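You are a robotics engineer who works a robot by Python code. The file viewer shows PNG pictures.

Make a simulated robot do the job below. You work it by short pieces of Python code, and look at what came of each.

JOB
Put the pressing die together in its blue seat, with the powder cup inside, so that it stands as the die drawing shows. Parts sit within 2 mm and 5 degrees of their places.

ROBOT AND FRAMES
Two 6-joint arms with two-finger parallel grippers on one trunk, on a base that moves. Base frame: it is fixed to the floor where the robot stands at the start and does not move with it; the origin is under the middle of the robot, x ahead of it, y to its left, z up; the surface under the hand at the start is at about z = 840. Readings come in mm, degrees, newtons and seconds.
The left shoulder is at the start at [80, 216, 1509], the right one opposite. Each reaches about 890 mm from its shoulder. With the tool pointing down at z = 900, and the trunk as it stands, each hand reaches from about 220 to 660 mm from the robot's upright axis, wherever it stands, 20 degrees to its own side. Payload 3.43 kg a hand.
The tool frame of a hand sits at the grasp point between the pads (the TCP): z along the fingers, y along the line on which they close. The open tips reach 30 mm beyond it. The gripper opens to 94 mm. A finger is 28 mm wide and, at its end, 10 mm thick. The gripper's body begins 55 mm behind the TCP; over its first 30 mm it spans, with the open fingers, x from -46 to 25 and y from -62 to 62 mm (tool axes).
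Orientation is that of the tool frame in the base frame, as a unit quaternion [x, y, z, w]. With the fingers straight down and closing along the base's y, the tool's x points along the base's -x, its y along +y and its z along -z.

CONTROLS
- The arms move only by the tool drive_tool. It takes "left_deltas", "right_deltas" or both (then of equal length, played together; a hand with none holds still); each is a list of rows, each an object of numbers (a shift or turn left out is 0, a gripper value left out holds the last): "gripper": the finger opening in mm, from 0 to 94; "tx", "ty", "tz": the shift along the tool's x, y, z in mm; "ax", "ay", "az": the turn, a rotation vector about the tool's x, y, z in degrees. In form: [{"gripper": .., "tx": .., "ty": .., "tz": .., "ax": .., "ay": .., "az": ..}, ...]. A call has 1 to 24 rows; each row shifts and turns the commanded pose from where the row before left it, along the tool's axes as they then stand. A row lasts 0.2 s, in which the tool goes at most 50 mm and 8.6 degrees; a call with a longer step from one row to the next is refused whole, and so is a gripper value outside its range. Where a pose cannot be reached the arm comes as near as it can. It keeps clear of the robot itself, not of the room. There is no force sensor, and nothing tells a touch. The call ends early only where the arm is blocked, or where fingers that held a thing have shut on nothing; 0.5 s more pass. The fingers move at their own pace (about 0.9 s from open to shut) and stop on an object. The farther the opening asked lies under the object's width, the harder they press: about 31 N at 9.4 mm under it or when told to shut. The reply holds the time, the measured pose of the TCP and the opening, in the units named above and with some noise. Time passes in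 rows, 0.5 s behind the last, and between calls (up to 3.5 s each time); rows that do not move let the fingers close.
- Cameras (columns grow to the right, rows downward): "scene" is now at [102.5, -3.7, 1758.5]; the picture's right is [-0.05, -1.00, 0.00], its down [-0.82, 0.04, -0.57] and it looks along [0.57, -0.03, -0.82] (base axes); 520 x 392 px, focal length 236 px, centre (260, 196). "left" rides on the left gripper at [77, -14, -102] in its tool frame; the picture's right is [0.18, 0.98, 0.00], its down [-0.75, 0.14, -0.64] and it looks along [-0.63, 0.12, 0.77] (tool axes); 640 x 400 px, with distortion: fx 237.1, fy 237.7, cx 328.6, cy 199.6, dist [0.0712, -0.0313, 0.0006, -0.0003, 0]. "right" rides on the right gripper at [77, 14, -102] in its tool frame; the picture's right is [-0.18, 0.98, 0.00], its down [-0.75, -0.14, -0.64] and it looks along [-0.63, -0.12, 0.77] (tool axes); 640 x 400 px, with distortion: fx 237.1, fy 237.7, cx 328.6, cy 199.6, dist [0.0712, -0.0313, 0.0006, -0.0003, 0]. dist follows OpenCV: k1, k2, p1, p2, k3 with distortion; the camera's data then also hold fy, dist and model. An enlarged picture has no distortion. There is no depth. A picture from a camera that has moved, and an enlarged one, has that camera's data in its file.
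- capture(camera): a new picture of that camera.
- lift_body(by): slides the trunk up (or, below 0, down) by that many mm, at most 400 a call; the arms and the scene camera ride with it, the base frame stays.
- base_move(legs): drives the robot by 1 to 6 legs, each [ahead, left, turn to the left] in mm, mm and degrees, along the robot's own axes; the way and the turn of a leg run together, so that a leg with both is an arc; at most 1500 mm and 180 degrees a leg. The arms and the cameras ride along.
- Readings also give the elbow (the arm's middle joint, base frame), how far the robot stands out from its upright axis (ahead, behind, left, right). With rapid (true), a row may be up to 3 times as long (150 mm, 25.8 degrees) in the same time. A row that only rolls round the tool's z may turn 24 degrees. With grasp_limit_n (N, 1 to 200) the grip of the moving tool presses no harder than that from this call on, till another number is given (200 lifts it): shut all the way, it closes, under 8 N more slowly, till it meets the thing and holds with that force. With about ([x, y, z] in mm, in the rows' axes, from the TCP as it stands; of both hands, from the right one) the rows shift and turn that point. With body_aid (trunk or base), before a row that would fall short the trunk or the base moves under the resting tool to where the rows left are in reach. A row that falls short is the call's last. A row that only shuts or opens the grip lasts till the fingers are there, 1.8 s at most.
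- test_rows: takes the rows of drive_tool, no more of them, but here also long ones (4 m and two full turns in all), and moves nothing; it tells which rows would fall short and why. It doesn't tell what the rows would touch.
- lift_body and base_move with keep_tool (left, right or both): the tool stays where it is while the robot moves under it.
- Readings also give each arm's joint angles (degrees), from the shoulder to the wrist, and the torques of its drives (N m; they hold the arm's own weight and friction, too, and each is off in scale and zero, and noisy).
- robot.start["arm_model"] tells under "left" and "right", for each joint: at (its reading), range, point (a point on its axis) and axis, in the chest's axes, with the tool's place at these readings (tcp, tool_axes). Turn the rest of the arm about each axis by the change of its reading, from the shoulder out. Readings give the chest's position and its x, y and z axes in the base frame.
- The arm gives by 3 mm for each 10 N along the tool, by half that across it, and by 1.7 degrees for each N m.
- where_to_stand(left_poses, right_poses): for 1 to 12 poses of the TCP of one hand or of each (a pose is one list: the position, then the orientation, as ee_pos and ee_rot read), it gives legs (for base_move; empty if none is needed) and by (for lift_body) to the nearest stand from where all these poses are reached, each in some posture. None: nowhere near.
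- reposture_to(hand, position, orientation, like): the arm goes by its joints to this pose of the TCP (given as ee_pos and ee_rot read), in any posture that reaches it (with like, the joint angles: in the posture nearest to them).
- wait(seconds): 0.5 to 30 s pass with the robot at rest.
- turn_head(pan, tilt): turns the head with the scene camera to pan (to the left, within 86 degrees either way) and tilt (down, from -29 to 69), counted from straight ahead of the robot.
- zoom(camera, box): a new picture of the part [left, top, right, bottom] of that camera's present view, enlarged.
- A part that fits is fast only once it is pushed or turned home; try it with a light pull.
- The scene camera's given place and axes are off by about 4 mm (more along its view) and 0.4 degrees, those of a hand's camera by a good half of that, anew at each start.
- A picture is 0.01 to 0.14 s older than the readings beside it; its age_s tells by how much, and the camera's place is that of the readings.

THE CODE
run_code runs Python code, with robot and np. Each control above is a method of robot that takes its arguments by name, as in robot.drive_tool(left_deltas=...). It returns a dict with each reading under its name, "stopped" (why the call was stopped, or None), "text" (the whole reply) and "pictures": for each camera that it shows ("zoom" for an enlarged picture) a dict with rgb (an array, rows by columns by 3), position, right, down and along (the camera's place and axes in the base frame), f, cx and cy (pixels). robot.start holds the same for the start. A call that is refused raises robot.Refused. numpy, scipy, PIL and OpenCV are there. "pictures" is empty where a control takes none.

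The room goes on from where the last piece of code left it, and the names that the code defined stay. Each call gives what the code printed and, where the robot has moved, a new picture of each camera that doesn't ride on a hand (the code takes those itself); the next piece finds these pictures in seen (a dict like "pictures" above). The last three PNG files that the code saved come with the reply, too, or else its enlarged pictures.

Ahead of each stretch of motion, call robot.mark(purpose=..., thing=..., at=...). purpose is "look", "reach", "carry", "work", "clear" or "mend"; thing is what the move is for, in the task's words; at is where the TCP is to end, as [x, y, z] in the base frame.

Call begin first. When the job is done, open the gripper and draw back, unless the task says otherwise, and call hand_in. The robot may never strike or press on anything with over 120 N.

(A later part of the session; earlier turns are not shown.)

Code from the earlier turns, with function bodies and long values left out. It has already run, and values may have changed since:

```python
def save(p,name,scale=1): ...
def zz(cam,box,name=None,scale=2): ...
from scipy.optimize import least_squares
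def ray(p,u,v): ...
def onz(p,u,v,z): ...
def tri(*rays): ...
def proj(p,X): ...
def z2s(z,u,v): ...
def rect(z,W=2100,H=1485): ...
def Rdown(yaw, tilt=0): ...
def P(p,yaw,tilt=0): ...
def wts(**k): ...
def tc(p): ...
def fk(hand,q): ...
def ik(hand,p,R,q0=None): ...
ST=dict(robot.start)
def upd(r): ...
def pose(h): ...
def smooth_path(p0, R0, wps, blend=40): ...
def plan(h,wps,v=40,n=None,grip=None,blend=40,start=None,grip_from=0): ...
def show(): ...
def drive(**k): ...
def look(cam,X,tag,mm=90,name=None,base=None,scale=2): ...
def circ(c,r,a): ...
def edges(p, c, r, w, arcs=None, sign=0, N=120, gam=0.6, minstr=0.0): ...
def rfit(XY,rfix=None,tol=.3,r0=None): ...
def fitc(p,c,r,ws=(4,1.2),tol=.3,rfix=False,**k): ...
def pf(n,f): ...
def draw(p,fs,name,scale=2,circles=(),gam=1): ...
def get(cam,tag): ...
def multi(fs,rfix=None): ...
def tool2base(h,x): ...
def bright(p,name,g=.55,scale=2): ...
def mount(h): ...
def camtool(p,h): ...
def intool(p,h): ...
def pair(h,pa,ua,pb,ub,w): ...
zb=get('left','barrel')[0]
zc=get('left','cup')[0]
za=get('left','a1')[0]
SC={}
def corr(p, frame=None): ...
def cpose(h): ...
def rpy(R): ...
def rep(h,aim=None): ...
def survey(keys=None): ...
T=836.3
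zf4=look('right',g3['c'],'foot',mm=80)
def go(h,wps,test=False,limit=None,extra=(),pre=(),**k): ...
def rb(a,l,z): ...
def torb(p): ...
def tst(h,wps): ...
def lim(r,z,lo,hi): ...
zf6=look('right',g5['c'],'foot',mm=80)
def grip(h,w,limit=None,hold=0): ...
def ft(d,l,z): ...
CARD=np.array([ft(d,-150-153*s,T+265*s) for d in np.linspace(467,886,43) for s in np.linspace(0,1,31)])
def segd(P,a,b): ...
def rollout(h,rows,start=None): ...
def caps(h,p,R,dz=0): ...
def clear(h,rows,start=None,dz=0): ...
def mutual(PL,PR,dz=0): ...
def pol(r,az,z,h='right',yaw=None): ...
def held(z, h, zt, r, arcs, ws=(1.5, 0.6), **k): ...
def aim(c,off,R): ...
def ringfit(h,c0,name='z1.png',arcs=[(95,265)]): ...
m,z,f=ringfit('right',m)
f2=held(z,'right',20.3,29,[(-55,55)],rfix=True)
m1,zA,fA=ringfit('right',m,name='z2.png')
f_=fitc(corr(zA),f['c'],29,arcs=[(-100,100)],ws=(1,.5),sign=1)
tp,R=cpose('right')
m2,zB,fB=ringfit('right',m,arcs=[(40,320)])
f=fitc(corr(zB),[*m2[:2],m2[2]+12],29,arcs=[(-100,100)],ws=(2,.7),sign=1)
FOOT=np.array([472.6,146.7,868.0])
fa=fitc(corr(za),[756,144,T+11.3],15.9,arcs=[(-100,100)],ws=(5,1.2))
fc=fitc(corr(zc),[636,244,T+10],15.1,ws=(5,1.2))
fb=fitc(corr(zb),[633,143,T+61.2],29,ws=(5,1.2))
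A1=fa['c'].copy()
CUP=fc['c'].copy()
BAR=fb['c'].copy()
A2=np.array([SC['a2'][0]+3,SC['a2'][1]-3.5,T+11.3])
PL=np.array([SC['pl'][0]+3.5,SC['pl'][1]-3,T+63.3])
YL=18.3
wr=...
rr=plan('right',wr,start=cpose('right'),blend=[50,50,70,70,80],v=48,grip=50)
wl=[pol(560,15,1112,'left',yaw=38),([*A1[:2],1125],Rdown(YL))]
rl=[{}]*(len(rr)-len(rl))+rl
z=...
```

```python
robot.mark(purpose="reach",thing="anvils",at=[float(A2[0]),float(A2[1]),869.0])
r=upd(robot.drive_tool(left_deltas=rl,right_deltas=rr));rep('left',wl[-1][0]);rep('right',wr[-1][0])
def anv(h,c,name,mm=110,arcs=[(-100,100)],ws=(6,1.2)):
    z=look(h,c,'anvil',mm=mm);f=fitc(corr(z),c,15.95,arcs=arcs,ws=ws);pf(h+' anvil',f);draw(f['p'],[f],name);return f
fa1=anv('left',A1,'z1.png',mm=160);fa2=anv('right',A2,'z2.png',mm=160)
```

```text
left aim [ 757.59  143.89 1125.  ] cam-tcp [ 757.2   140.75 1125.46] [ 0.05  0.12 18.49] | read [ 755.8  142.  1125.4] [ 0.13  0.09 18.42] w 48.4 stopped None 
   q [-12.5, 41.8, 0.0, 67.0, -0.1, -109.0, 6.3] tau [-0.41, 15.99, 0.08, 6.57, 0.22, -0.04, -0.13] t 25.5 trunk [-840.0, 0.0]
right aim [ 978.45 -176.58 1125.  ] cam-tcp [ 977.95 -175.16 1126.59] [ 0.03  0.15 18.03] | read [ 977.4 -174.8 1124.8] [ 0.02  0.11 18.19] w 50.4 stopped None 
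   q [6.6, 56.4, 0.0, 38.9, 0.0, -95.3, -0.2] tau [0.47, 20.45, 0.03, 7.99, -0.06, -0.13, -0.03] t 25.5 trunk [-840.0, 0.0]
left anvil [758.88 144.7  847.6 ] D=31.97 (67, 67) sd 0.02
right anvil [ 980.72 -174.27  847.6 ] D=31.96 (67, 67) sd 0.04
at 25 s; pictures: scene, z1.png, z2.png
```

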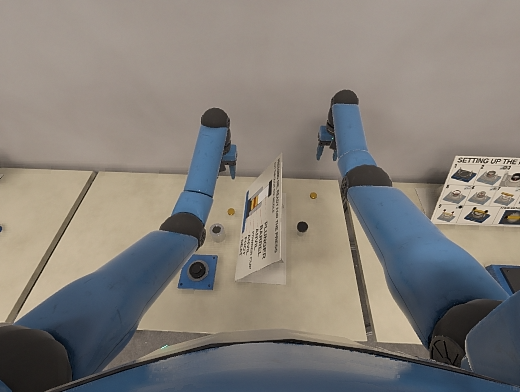

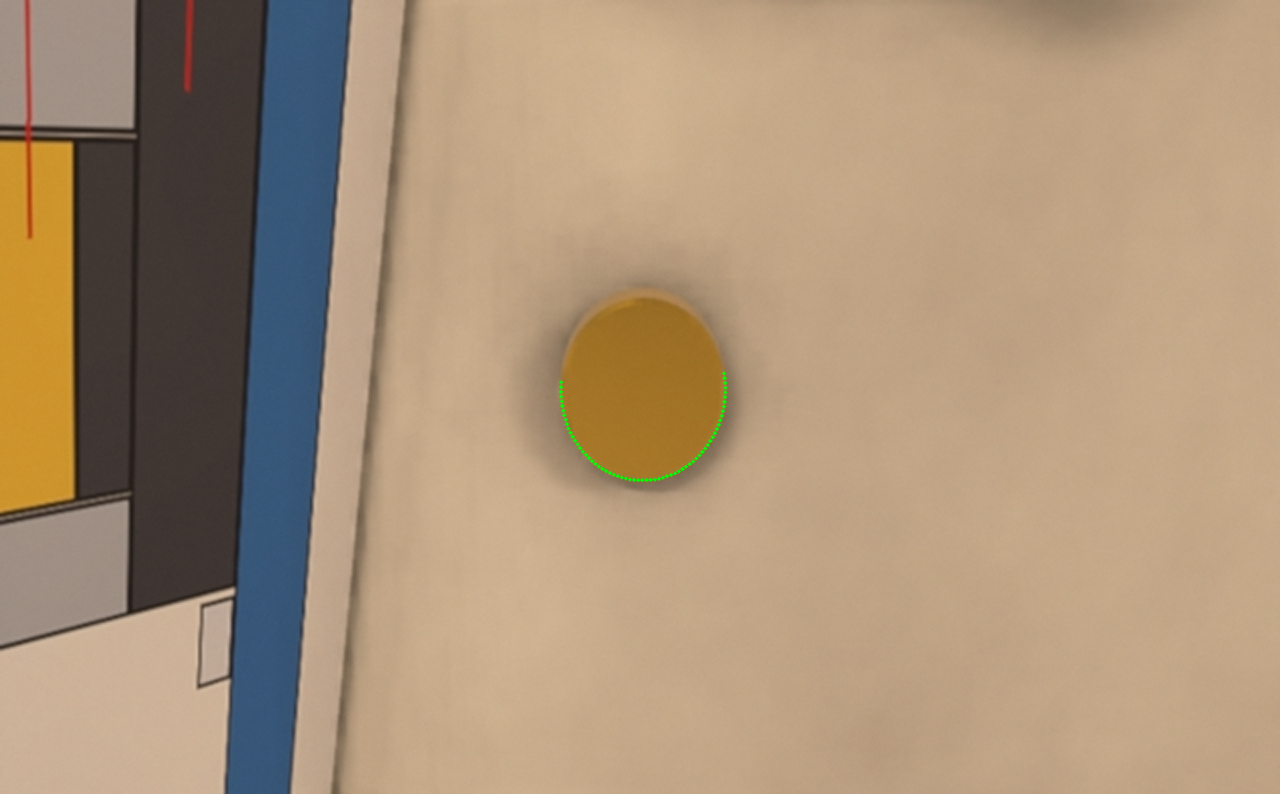

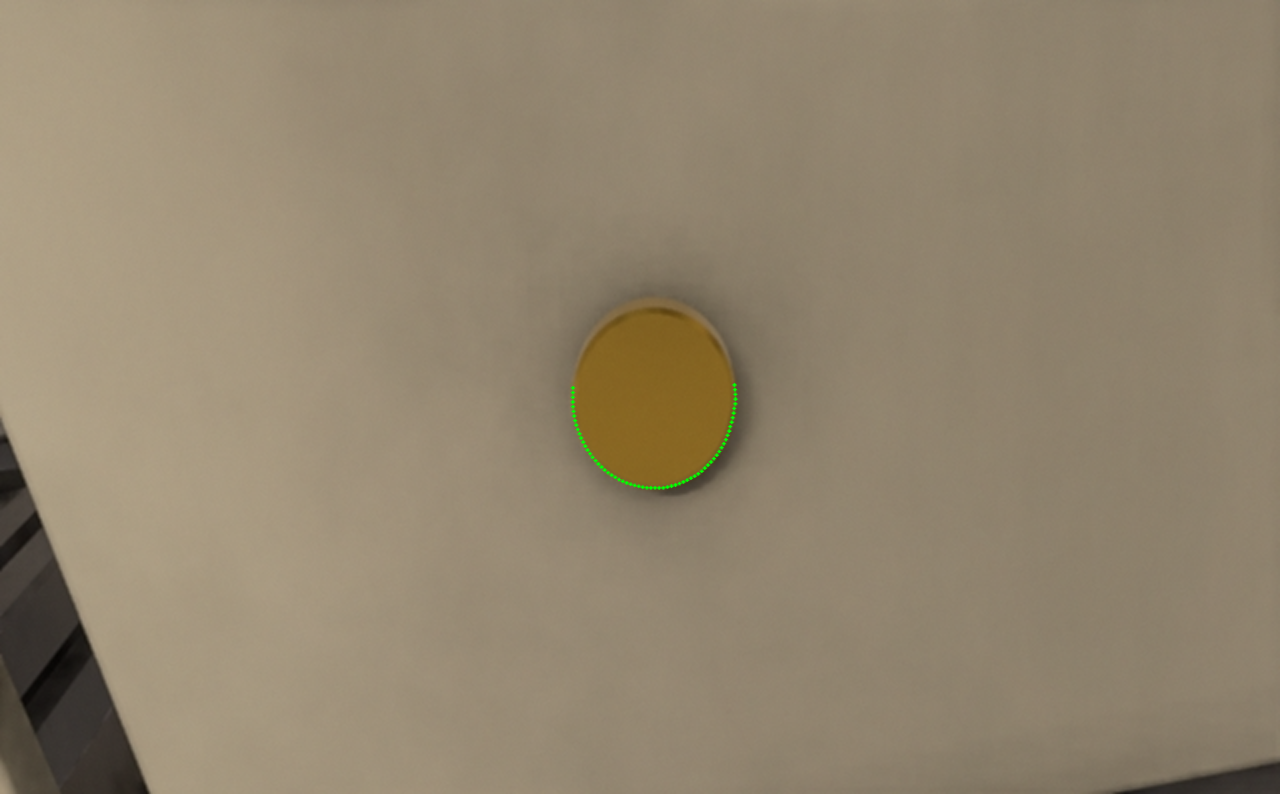

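```python
zd=look('left',ft(745,-205,930),'drawing',mm=230,name='z3.png')
zbb=look('left',BAR,'barrel',mm=70)
zpl=look('right',PL,'pl',mm=70)
r=upd(robot.lift_body(by=-230));rep('left');rep('right');print(ST['chest position'])
fa1b=anv('left',fa1['c'],'z1.png',mm=70);fa2b=anv('right',fa2['c'],'z2.png',mm=70)
for f,g in ((fa1,fa1b),(fa2,fa2b)): print(multi([g],16)[0],multi([f,g]))
```

```text
left aim None cam-tcp [756.24 141.86 895.61] [-0.01  0.06 18.48] | read [757.2 142.7 895.2] [ 0.13  0.09 18.42] w 48.4 stopped None 
   q [-12.4, 41.8, 0.0, 67.1, -0.1, -109.0, 6.3] tau [-0.73, 16.01, 0.08, 6.36, 0.14, 0.14, -0.11] t 28.8 trunk [-610.0, 230.0]
right aim None cam-tcp [ 977.36 -175.57  896.97] [-0.01  0.1  18.05] | read [ 977.3 -175.3  895.4] [ 0.    0.   18.19] w 50.4 stopped None 
   q [6.6, 56.3, 0.0, 39.0, 0.0, -95.4, -0.3] tau [0.46, 20.5, 0.26, 7.84, -0.04, 0.08, 0.03] t 28.8 trunk [-610.0, 230.0]
[204.1, -209.1, 1277.9]
left anvil [756.79 145.72 847.6 ] D=31.06 (57, 67) sd 0.05
right anvil [ 978.74 -174.83  847.6 ] D=32.23 (44, 67) sd 0.03
[758.8  146.98 843.21  15.53] (array([758.97, 145.7 , 843.63,  16.33]), np.float64(0.6892312014014681))
[ 978.19 -174.91  848.66   16.11] (array([ 981.39, -174.3 ,  843.04,   16.39]), np.float64(0.17205945218101323))
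at 29 s; pictures: scene, z3.png, z1.png, z2.png
```

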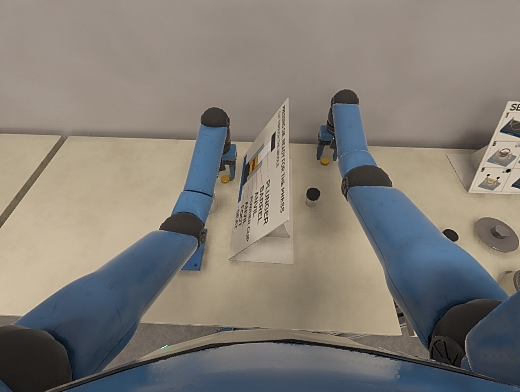

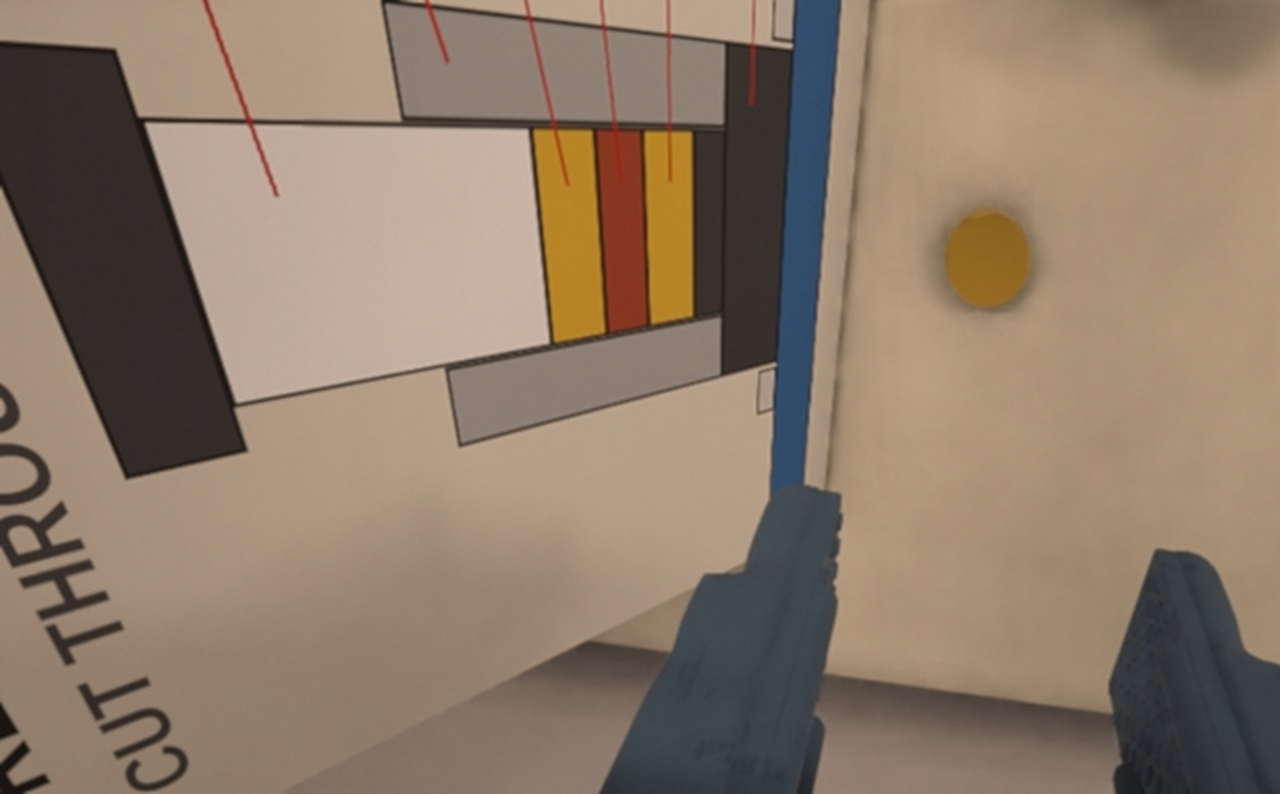

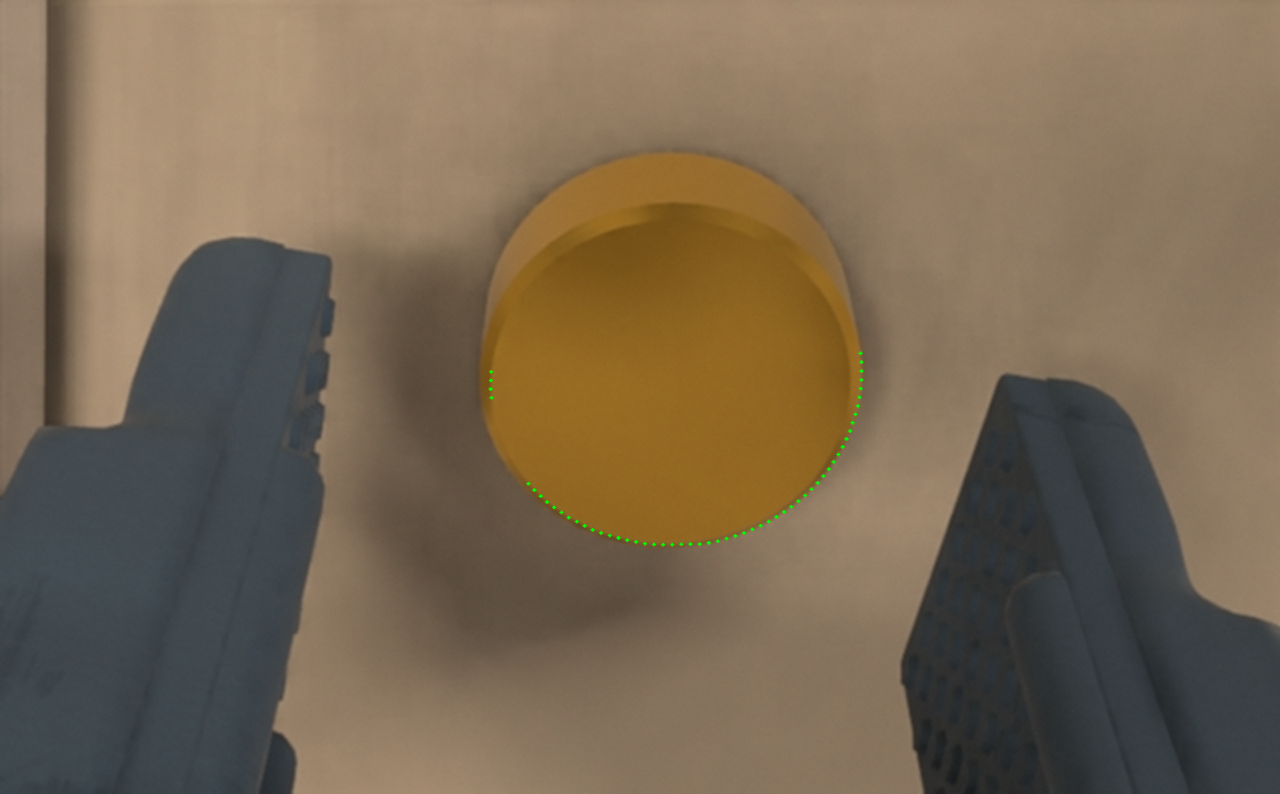

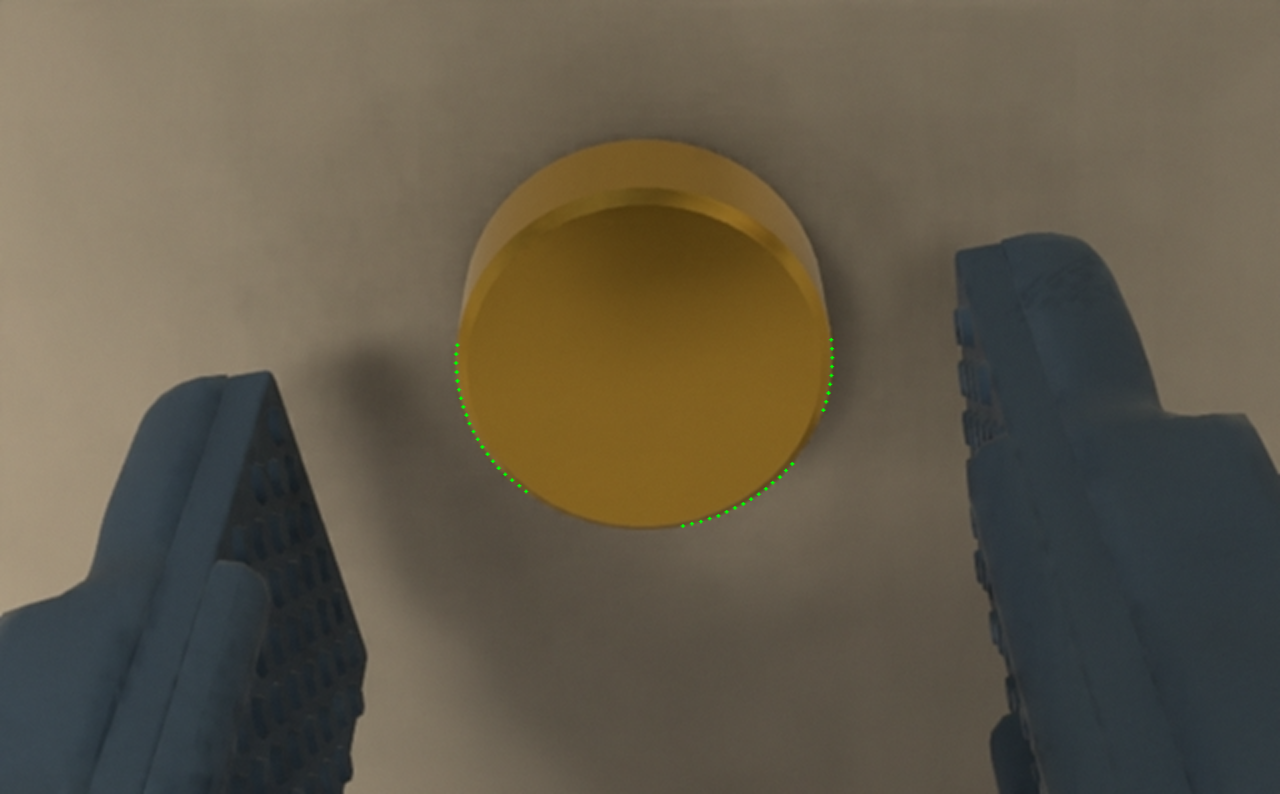

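```python
def chan(p,kind):
    if kind is None: return p
    a=p['rgb'].astype(float)
    if kind=='B': g=a[...,2]
    elif kind=='BR': g=np.clip(128+a[...,2]-a[...,0],0,255)
    elif kind=='GR': g=np.clip(128+a[...,1]-a[...,0],0,255)
    q=dict(p);q['rgb']=np.repeat(g[...,None],3,2);return q
def rays(p,E):
    d=np.outer((E[:,0]-p['cx'])/p['f'],p['right'])+np.outer((E[:,1]-p['cy'])/p['f'],p['down'])+np.array(p['along']);return d
def mfit(p,c,model,ws=(2,.8,.45),fixz=False,quiet=False,name=''):
    c=np.array(c,float);o=np.array(p['position']);P=[chan(p,m[3]) for m in model]
    for w in ws:
        Es=[edges(q,c+[0,0,m[0]],m[1],w,arcs=m[2],sign=m[4]).reshape(-1,2) for q,m in zip(P,model)];Ds=[rays(p,E) for E in Es]
        z0=c[2]
        def parts_(x): return [np.linalg.norm(o[:2]+d[:,:2]*(((z0 if fixz else x[2])+m[0]-o[2])/d[:,2:])-x[:2],axis=1)-m[1] for d,m in zip(Ds,model)]
        s=least_squares(lambda x:np.concatenate(parts_(x)),c,loss='soft_l1' if w>1 else 'cauchy',f_scale=.1);c=s.x.copy()
        if fixz: c[2]=z0
    rs=parts_(c)
    if not quiet: print(name,c,[f"{np.median(r):+.2f}/{(np.abs(r-np.median(r))<.15).sum()}of{len(r)}" if len(r) else 'none' for r in rs])
    return dict(c=c,E=np.concatenate([E[np.abs(r)<.25] for E,r in zip(Es,rs)]),p=p,rs=rs,Es=Es)
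ANV=[(11,16,[(-95,95)],'B',1),(1,16,[(110,250)],'B',1)]
FA={}
for h,f,g,n in (('left',fa1,fa1b,'z1.png'),('right',fa2,fa2b,'z2.png')):
    mfit(f['p'],f['c']-[0,0,11],ANV,name=h+' hi')
    FA[h]=mfit(g['p'],g['c']-[0,0,11],ANV,name=h+' lo');c=FA[h]['c']
    draw(g['p'],[FA[h]],n,circles=[(c+[0,0,12],15),(c+[0,0,11],16)])
    print(cpose(h)[0])
```

```text
left hi [762.1  146.72 822.42] ['+0.00/63of63', '-0.02/46of47']
left lo [757.06 145.47 835.94] ['-0.01/62of63', '+0.09/11of47']
[756.24 141.86 895.61]
right hi [ 983.43 -173.63  829.01] ['+0.01/49of63', '-0.00/39of47']
right lo [ 979.1  -174.77  836.18] ['+0.01/59of63', '+0.00/26of47']
[ 977.36 -175.57  896.97]
at 29 s; pictures: z1.png, z2.png
```

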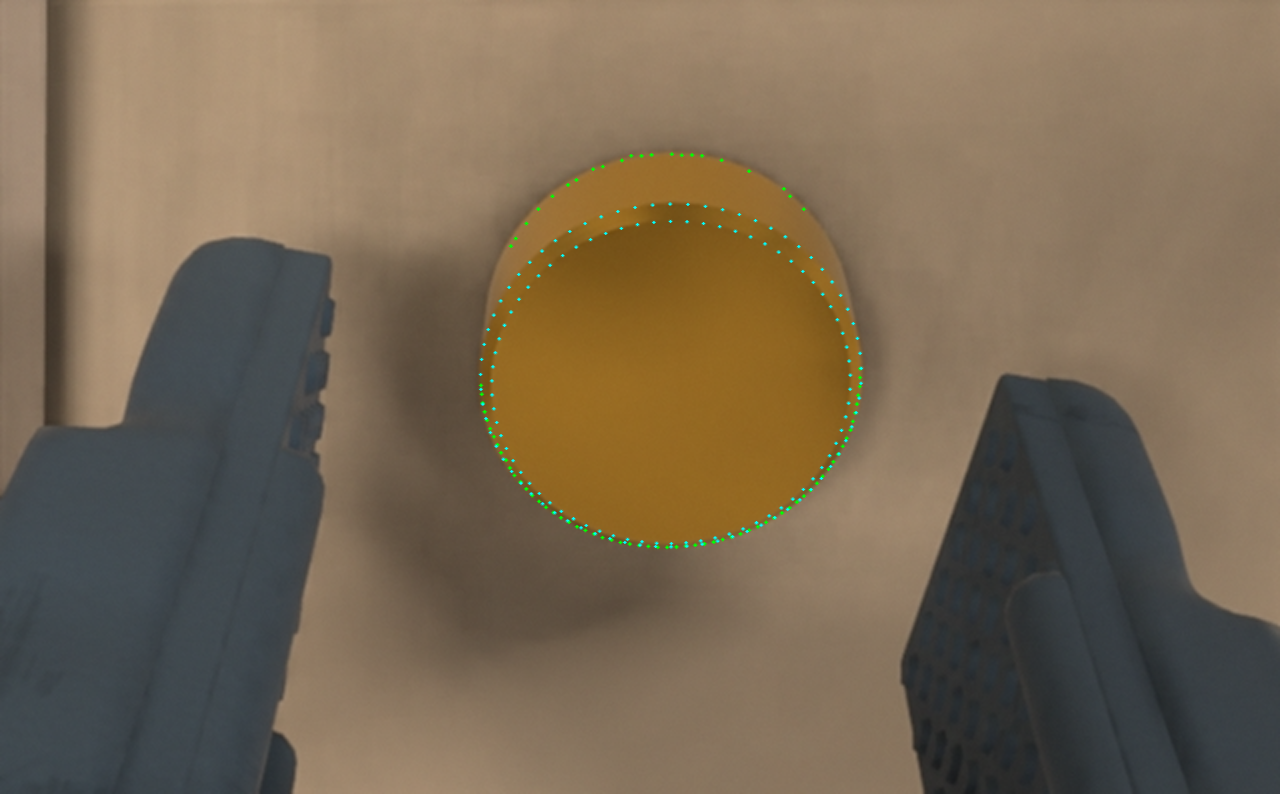

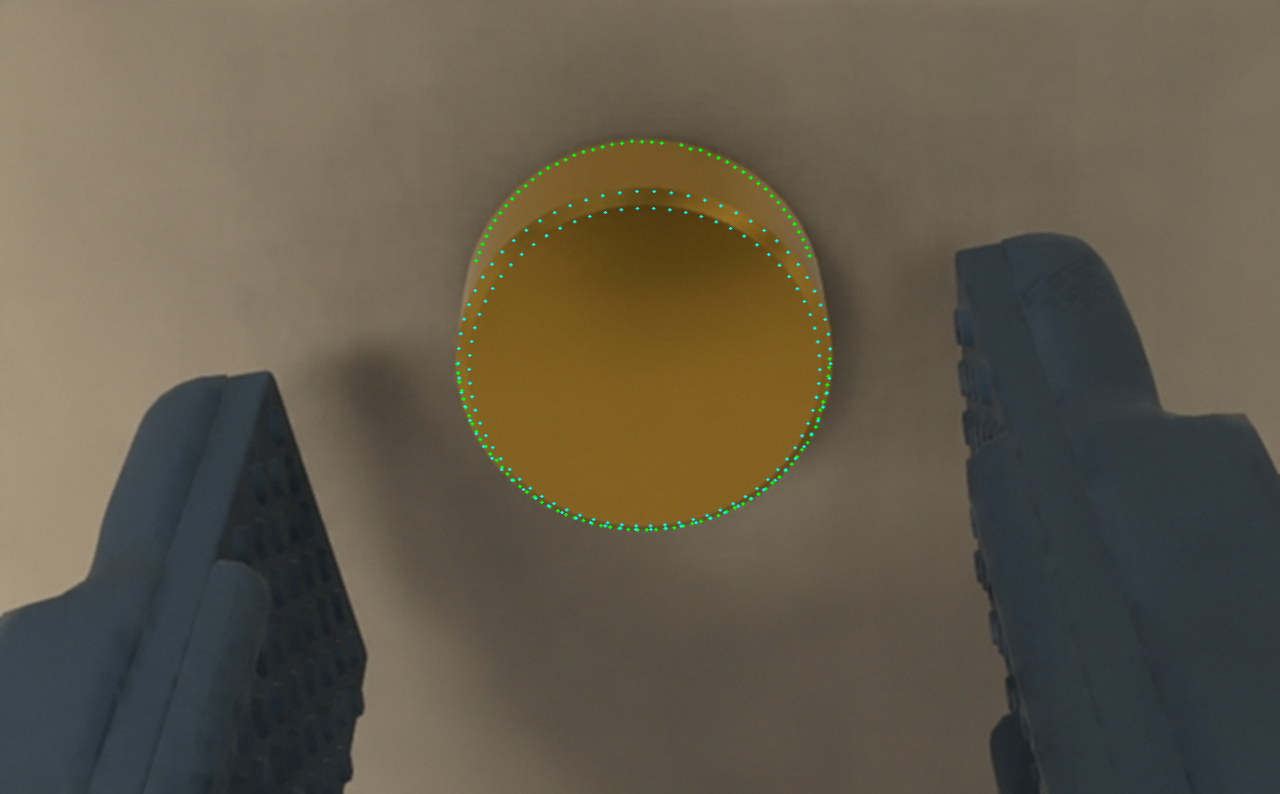

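```python
def go2(wl,wr,n,gl=None,gr=None,limit=None,**k):
    rl=plan('left',wl,start=cpose('left'),n=n,grip=gl,**k);rr=plan('right',wr,start=cpose('right'),n=n,grip=gr,**k)
    return run2(rl,rr,limit)
def run2(rl,rr,limit=None):
    tx=robot.test_rows(left_deltas=rl,right_deltas=rr)['text']
    if 'every row is in reach' not in tx: raise RuntimeError(tx)
    kw=dict(left_deltas=rl,right_deltas=rr)
    if limit: kw['grasp_limit_n']=limit
    r=upd(robot.drive_tool(**kw));rep('left');rep('right');return r
tl=np.array([757.05,145.45,869.2]);tr=np.array([978.7,-174.8,869.9])
go2([(tl+[0,0,12],Rdown(YL)),(tl,Rdown(YL))],[(tr+[0,0,12],Rdown(18)),(tr,Rdown(18))],n=4)
def part(h,c,model,mm=70,name=None,dz=8,tag='part',circles=(),gam=1,**k):
    z=look(h,np.array(c)+[0,0,dz],tag,mm=mm);f=mfit(corr(z),c,model,name=h+' '+tag,**k);tp,R=camtool(z,h)
    f['tool']=R.inv().apply(f['c']-tp);f['z']=z;print('   in tool',f['tool'])
    if name: draw(f['p'],[f],name,circles=[(f['c']+[0,0,a],b) for a,b in circles],gam=gam)
    return f
for h,n in (('left','z1.png'),('right','z2.png')): FA[h]=part(h,FA[h]['c'],ANV,mm=55,name=n,circles=[(12,15),(11,16)])
```

```text
left aim None cam-tcp [757.   144.87 868.95] [ 0.05  0.05 18.06] | read [757.8 146.1 870. ] [ 0.    0.   17.95] w 48.4 stopped None 
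   q [-12.0, 41.1, 0.0, 63.7, -0.1, -104.7, 5.5] tau [-0.58, 15.0, 0.27, 5.68, 0.17, 0.35, -0.14] t 30.0 trunk [-610.0, 230.0]
right aim None cam-tcp [ 978.64 -173.46  871.12] [ 0.06 -0.03 18.  ] | read [ 979.8 -174.   870.7] [ 0.    0.   18.19] w 50.4 stopped None 
   q [6.5, 58.0, 0.0, 30.8, 0.0, -88.9, -0.2] tau [0.24, 19.3, 0.17, 6.9, -0.07, -0.29, -0.01] t 30.0 trunk [-610.0, 230.0]
left part [757.13 143.82 835.96] ['+0.01/48of63', '-0.02/31of47']
   in tool [ 0.17 -1.07 32.98]
right part [ 977.79 -174.25  837.91] ['-0.00/45of63', '+0.01/37of47']
   in tool [ 1.07 -0.53 33.21]
at 30 s; pictures: scene, z1.png, z2.png
```

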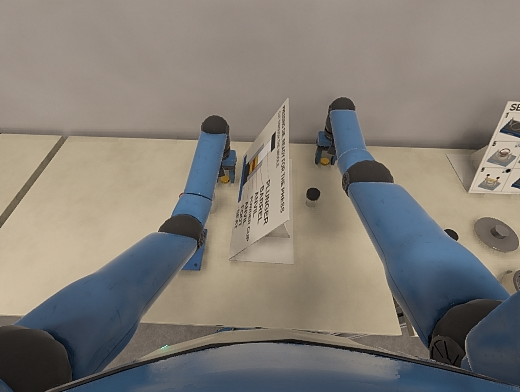

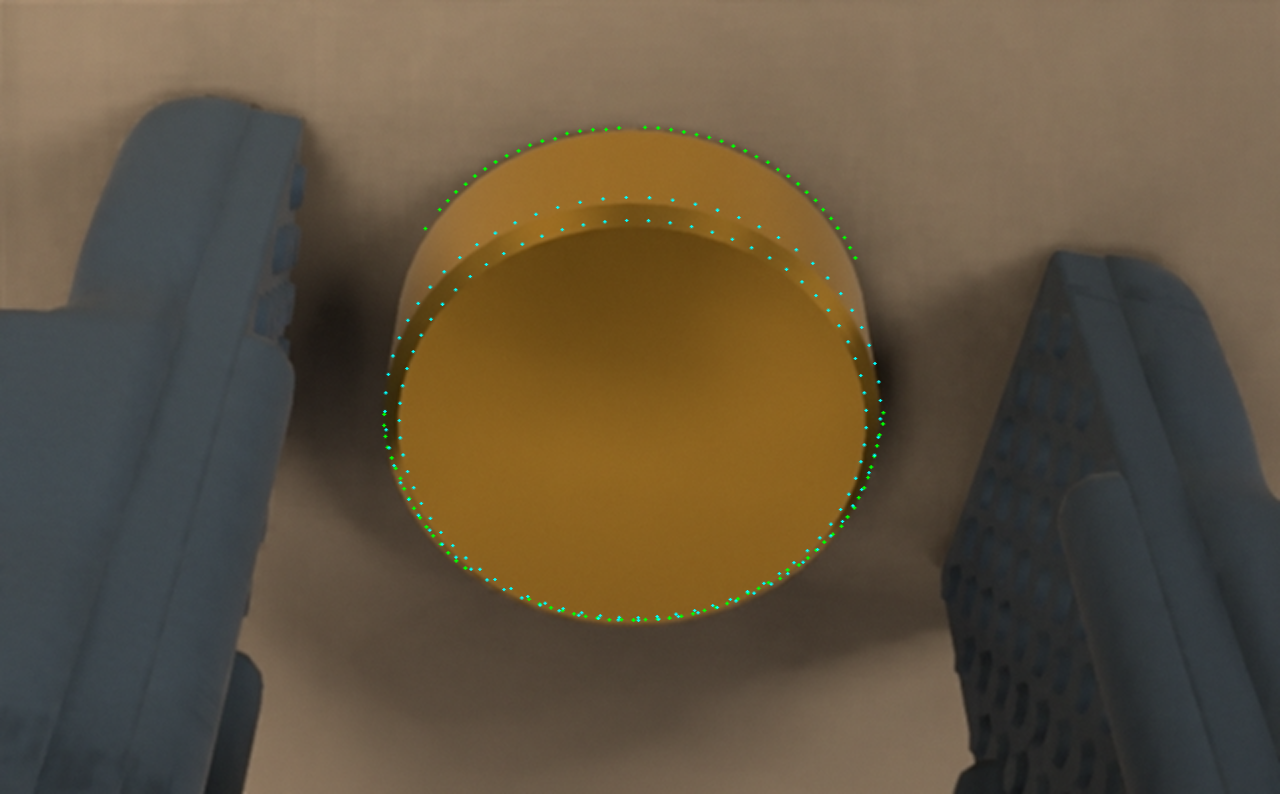

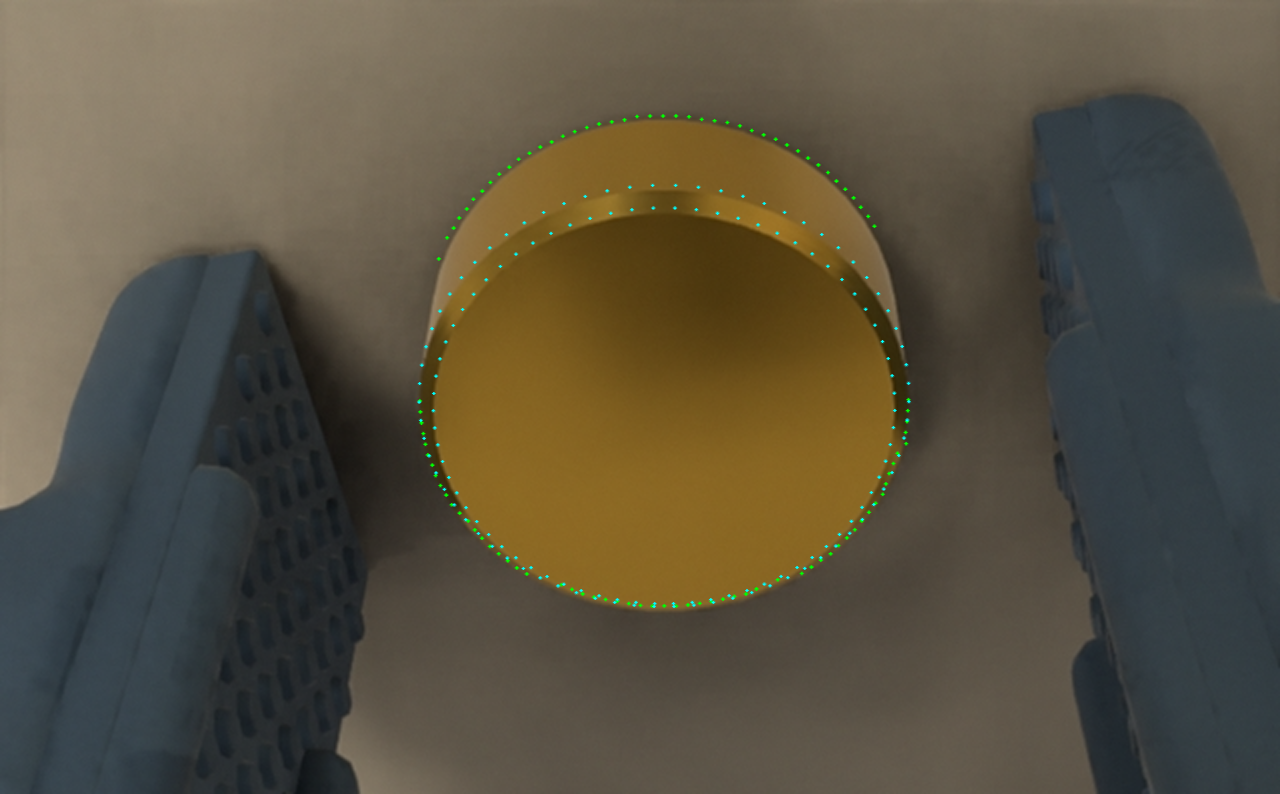

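```python
def chan(p,kind):
    if kind is None: return p
    a=p['rgb'].astype(float)
    g={'B':lambda:a[...,2],'Y':lambda:a@[.299,.587,.114],'BR':lambda:np.clip(128+a[...,2]-a[...,0],0,255),'GR':lambda:np.clip(128+a[...,1]-a[...,0],0,255)}[kind]()
    q=dict(p);q['rgb']=np.repeat(g[...,None],3,2);return q
ANY=[(12,15,[(45,315)],'Y',0),(11,16,[(100,260)],'Y',0),(1,16,[(120,240)],'Y',0)]
for h in ('left','right'):
    f=mfit(FA[h]['p'],FA[h]['c'],ANY,ws=(.7,.45,.35),name=h);tp,R=cpose(h);print(R.inv().apply(f['c']-tp));FA[h]['c']=f['c']
r=upd(robot.drive_tool(left_deltas=[{'gripper':20}],right_deltas=[{'gripper':20}],grasp_limit_n=15));rep('left');rep('right')
ANH=[(12,15,[(35,60),(110,250),(300,325)],'Y',0),(11,16,[(115,245)],'Y',0),(1,16,[(125,235)],'Y',0),(11,16,[(-50,50)],'BR',1)]
for h,n in (('left','z1.png'),('right','z2.png')):
    tp,R=cpose(h);t=R.inv().apply(FA[h]['c']-camtool(FA[h]['z'],h)[0]);t[1]=-.1
    FA[h]=part(h,tp+R.apply(t),ANH,mm=55,name=n,circles=[(12,15),(11,16)],ws=(.7,.45,.35))
```

```text
left [757.35 143.86 836.35] ['-0.01/87of91', '+0.00/46of53', '+0.01/41of41']
[-0.04 -1.1  32.59]
right [ 978.11 -174.22  838.  ] ['-0.01/91of91', '+0.01/52of53', '+0.01/41of41']
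[ 0.75 -0.61 33.12]
left aim None cam-tcp [757.11 144.72 868.9 ] [ 0.06  0.16 18.06] | read [758.  145.9 870. ] [ 0.    0.   17.95] w 30.7 stopped None 
   q [-12.0, 41.2, 0.0, 63.5, -0.1, -104.8, 5.6] tau [-0.84, 14.92, 0.46, 5.95, 0.01, -0.13, -0.04] t 31.4 trunk [-610.0, 230.0]
right aim None cam-tcp [ 978.47 -173.55  871.14] [ 0.06 -0.05 17.99] | read [ 979.6 -174.   870.7] [ 0.    0.   18.19] w 31.1 stopped None 
   q [6.5, 58.0, 0.0, 30.9, 0.0, -88.9, -0.2] tau [0.35, 18.51, -0.09, 6.8, -0.12, -0.1, 0.01] t 31.4 trunk [-610.0, 230.0]
left part [757.6  145.13 835.81] ['-0.02/55of65', '+0.01/40of43', '+0.02/37of37', '-0.03/31of33']
   in tool [-0.69  0.21 33.08]
right part [ 978.14 -173.93  837.58] ['-0.01/56of65', '+0.01/41of43', '+0.01/37of37', '-0.04/31of33']
   in tool [ 0.46 -0.3  33.56]
at 31 s; pictures: scene, z1.png, z2.png
```

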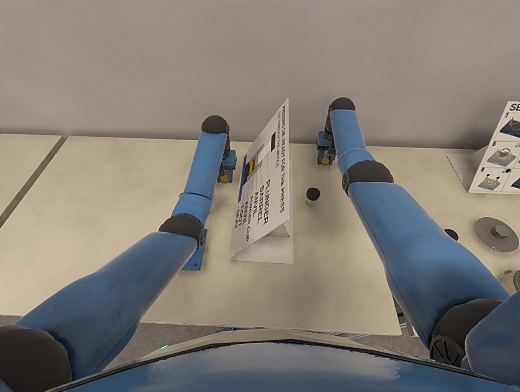

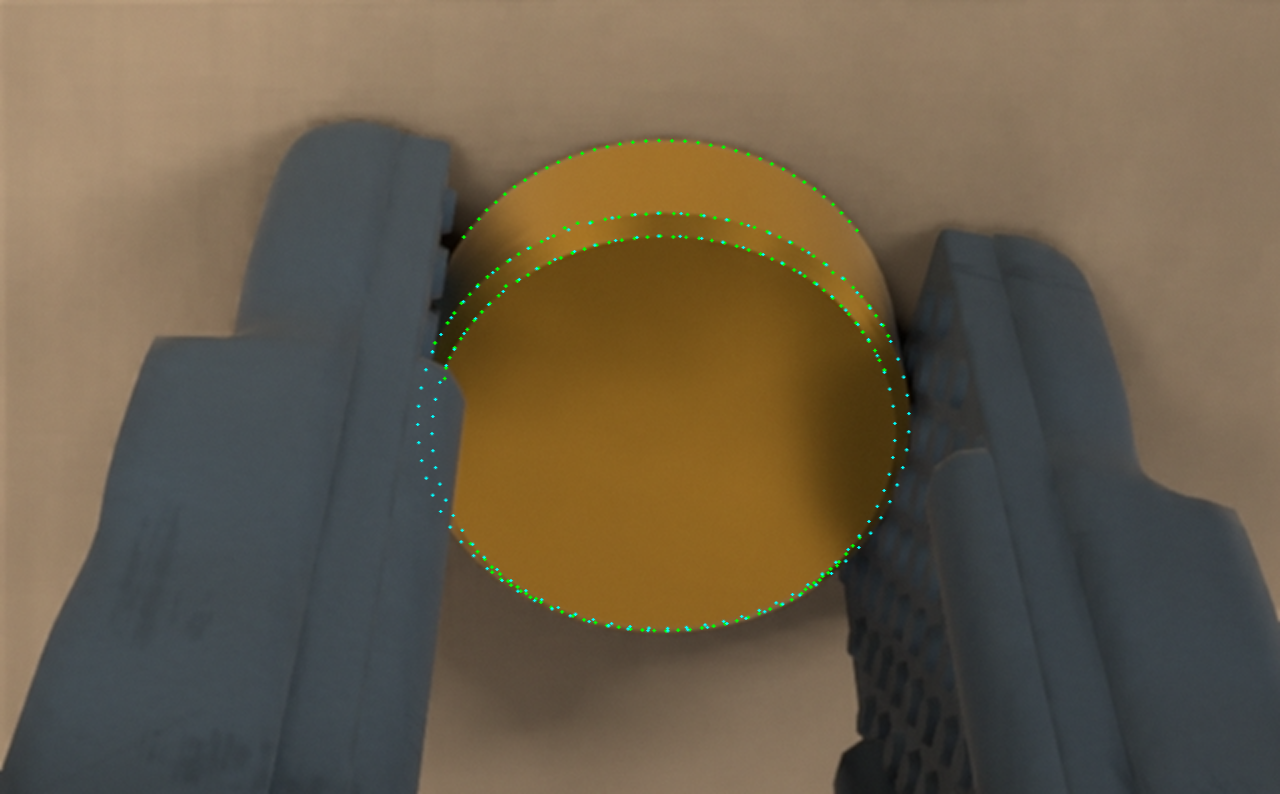

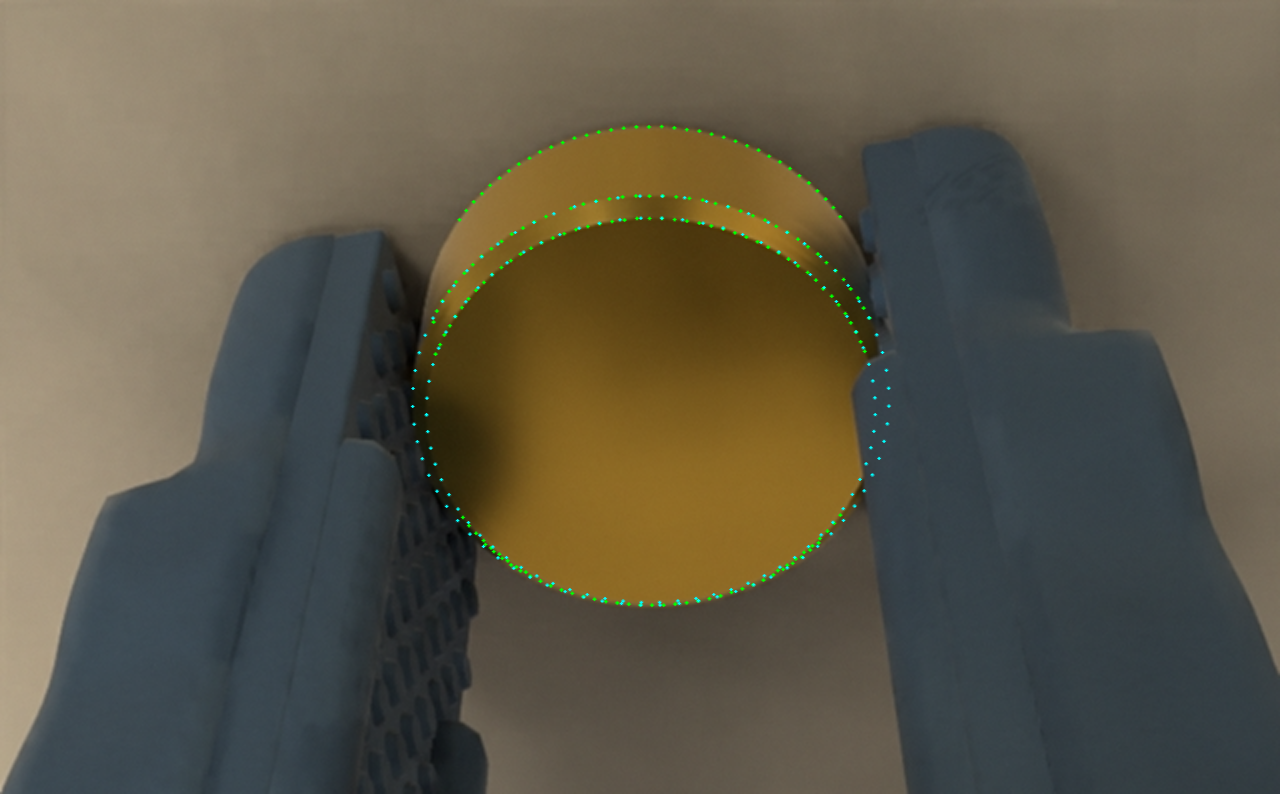

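```python
HELD={'left':np.array([-.41,.15,32.6]),'right':np.array([.72,-.25,33.1])}
robot.mark(purpose="carry",thing="anvils",at=[472.6,146.7,909.0])
r=upd(robot.lift_body(by=190));rep('left');rep('right')
wl=[([545,146,968],Rdown(YL)),([*FOOT[:2],932],Rdown(YL))]
wr=[pol(450,-7,1005,yaw=18),pol(200,-3,968,yaw=18),pol(165,30,962,yaw=18)]
rr=plan('right',wr,start=cpose('right'),v=45,blend=80);rl=plan('left',wl,start=cpose('left'),n=len(rr),blend=60)
print(len(rr),clear('right',rr),clear('left',rl),mutual(rollout('left',rl),rollout('right',rr)))
assert min(clear('right',rr))>25 and min(clear('left',rl))>25
run2(rl,rr)
z=look('left',[*FOOT[:2],880],'boss',mm=95);bright(z,'z1.png',g=.7)
```

```text
left aim None cam-tcp [ 755.54  145.24 1056.76] [ 0.02  0.1  18.19] | read [ 757.6  146.2 1057.9] [ 0.11 -0.02 18.06] w 30.6 stopped None 
   q [-12.0, 41.0, 0.0, 63.6, -0.1, -104.6, 5.6] tau [-0.66, 17.27, 0.16, 6.94, 0.1, -0.06, -0.11] t 34.4 trunk [-800.0, 40.0]
right aim None cam-tcp [ 980.71 -174.84 1057.19] [-0.04  0.02 18.09] | read [ 980.3 -174.5 1057.7] [ 0.    0.   18.19] w 31.0 stopped None 
   q [6.5, 57.8, 0.0, 31.1, 0.0, -88.8, -0.2] tau [0.21, 21.48, -0.09, 8.25, -0.06, -0.16, 0.04] t 34.4 trunk [-800.0, 40.0]
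15 [91, 89, 87, 87, 86, 86, 85, 84, 84, 82, 74, 66, 63, 64, 66] [89, 90, 92, 93, 95, 96, 97, 99, 100, 102, 103, 103, 104, 104, 105] [230, 229, 230, 232, 236, 240, 245, 251, 259, 266, 266, 257, 241, 229, 224]
left aim None cam-tcp [474.57 148.98 932.54] [ 0.13 -0.   18.19] | read [474.5 149.2 934.5] [ 0.21 -0.15 18.06] w 30.6 stopped None 
   q [-0.3, -6.4, 0.0, 109.4, -0.1, -102.9, -6.1] tau [-1.02, 6.26, 0.2, 6.44, 0.05, -0.09, -0.03] t 37.8 trunk [-800.0, 40.0]
right aim None cam-tcp [ 460.37 -234.92  963.61] [ 0.01 -0.08 18.  ] | read [ 460.3 -233.7  963.1] [-0.02 -0.11 18.19] w 31.0 stopped None 
   q [-31.7, -30.3, 0.0, 132.6, -0.1, -102.2, 38.0] tau [0.76, -0.5, 0.25, 7.97, 0.04, -0.15, -0.04] t 37.8 trunk [-800.0, 40.0]
at 38 s; pictures: scene, z1.png
```

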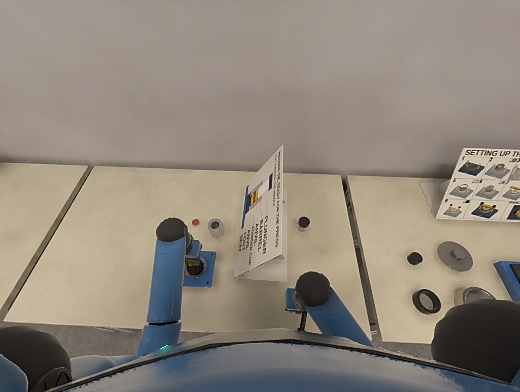

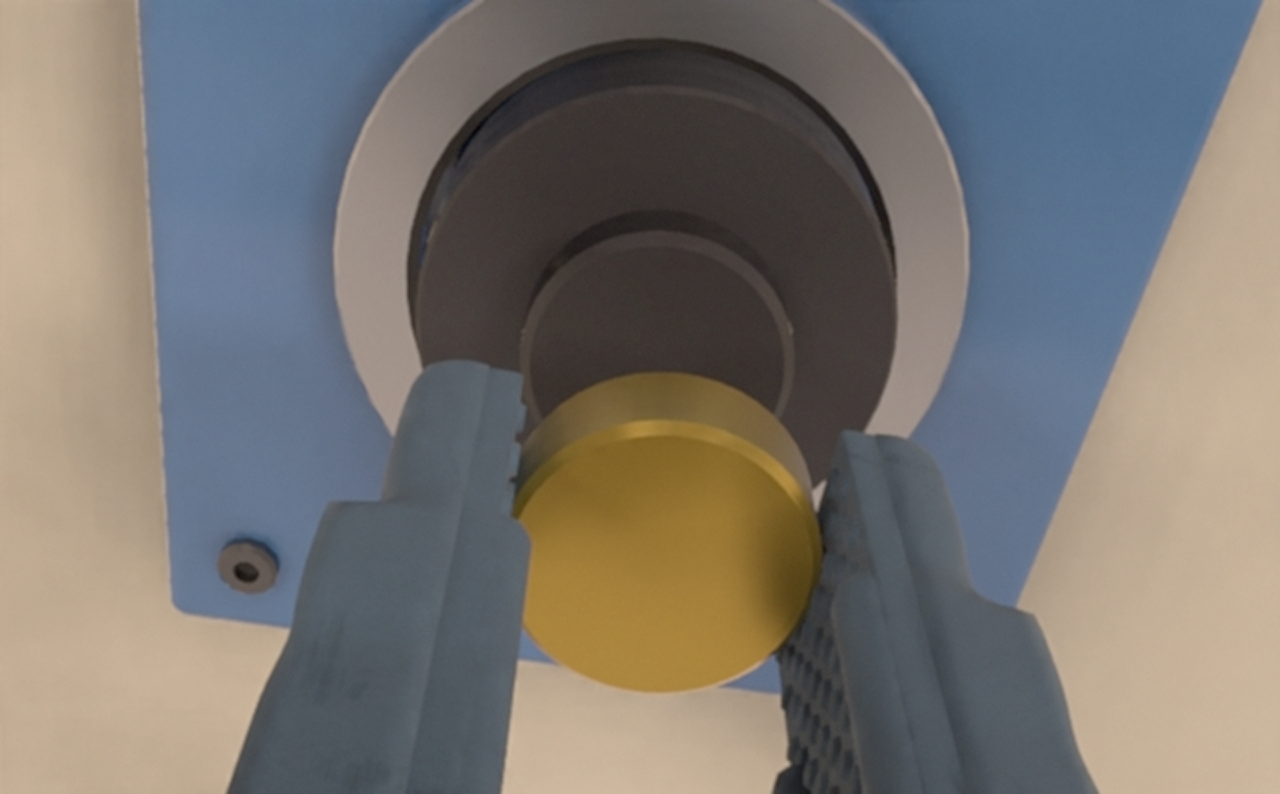

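```python
FM0=[(17.2,29,[(-100,100)],'Y',1),(18,28.2,[(120,240)],'Y',1),(18,16,[(130,230)],'Y',1),(24.8,16,[(125,235)],'Y',-1),(26,14.8,[(60,300)],'Y',1)]
for z_,c in ((zf6,[505,-346.3,836.5]),(zf4,[504.4,-346.5,837.4]),(zA,[472,146.95,850]),(zB,[473.17,146.4,851.3])):
    f=mfit(corr(z_),c,FM0,ws=(.6,.45,.35))
draw(f['p'],[f],'z2.png',gam=.6)
FM=[(17.2,29,[(75,100),(260,285)],'Y',1),(18,28.2,[(120,240)],'Y',1),(18,16,[(130,230)],'Y',1),(24.8,16,[(125,235)],'Y',-1),(26,14.8,[(80,280)],'Y',1)]
m,z,f=ringfit('left',[473,147,856],arcs=[(65,295)])
ff=part('left',[m[0]-.15,m[1]+.55,m[2]-5.5],FM,mm=70,dz=20,name='z1.png',gam=.6,ws=(.6,.45,.35),tag='foot')
tp,R=cpose('left');fh=part('left',tp+R.apply(HELD['left']),ANH,mm=55,ws=(.7,.45,.35),fixz=True)
```

```text
[ 504.54 -346.35  836.86] ['-0.02/67of67', '+0.11/38of38', '-0.07/33of33', '+0.02/37of37', '-0.04/52of59']
 [ 504.23 -346.47  837.57] ['-0.02/67of67', '+0.13/33of34', '-0.02/32of33', '+0.01/37of37', '-0.02/72of77']
 [471.54 146.89 850.48] ['-0.02/67of67', '+0.06/39of39', '-0.07/33of33', '+0.02/37of37', '-0.04/46of50']
 [472.8  146.35 851.83] ['-0.01/64of66', '+0.09/41of41', '-0.05/33of33', '-0.00/37of37', '-0.02/68of72']
ring [471.31 146.58 856.  ] D=79.77 (74, 77) sd 0.07
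ring3d [471.48 146.68 855.51  39.89]
left foot [471.   146.99 850.87] ['-0.07/12of16', '+0.10/40of41', '-0.06/33of33', '+0.02/37of37', '-0.04/67of67']
   in tool [ 4.02 -0.96 81.67]
left part [474.89 149.32 899.94] ['-0.03/60of65', '+0.01/38of43', '-0.01/37of37', '-0.10/31of33']
   in tool [-0.41  0.14 32.6 ]
at 38 s; pictures: z2.png, z1.png
```

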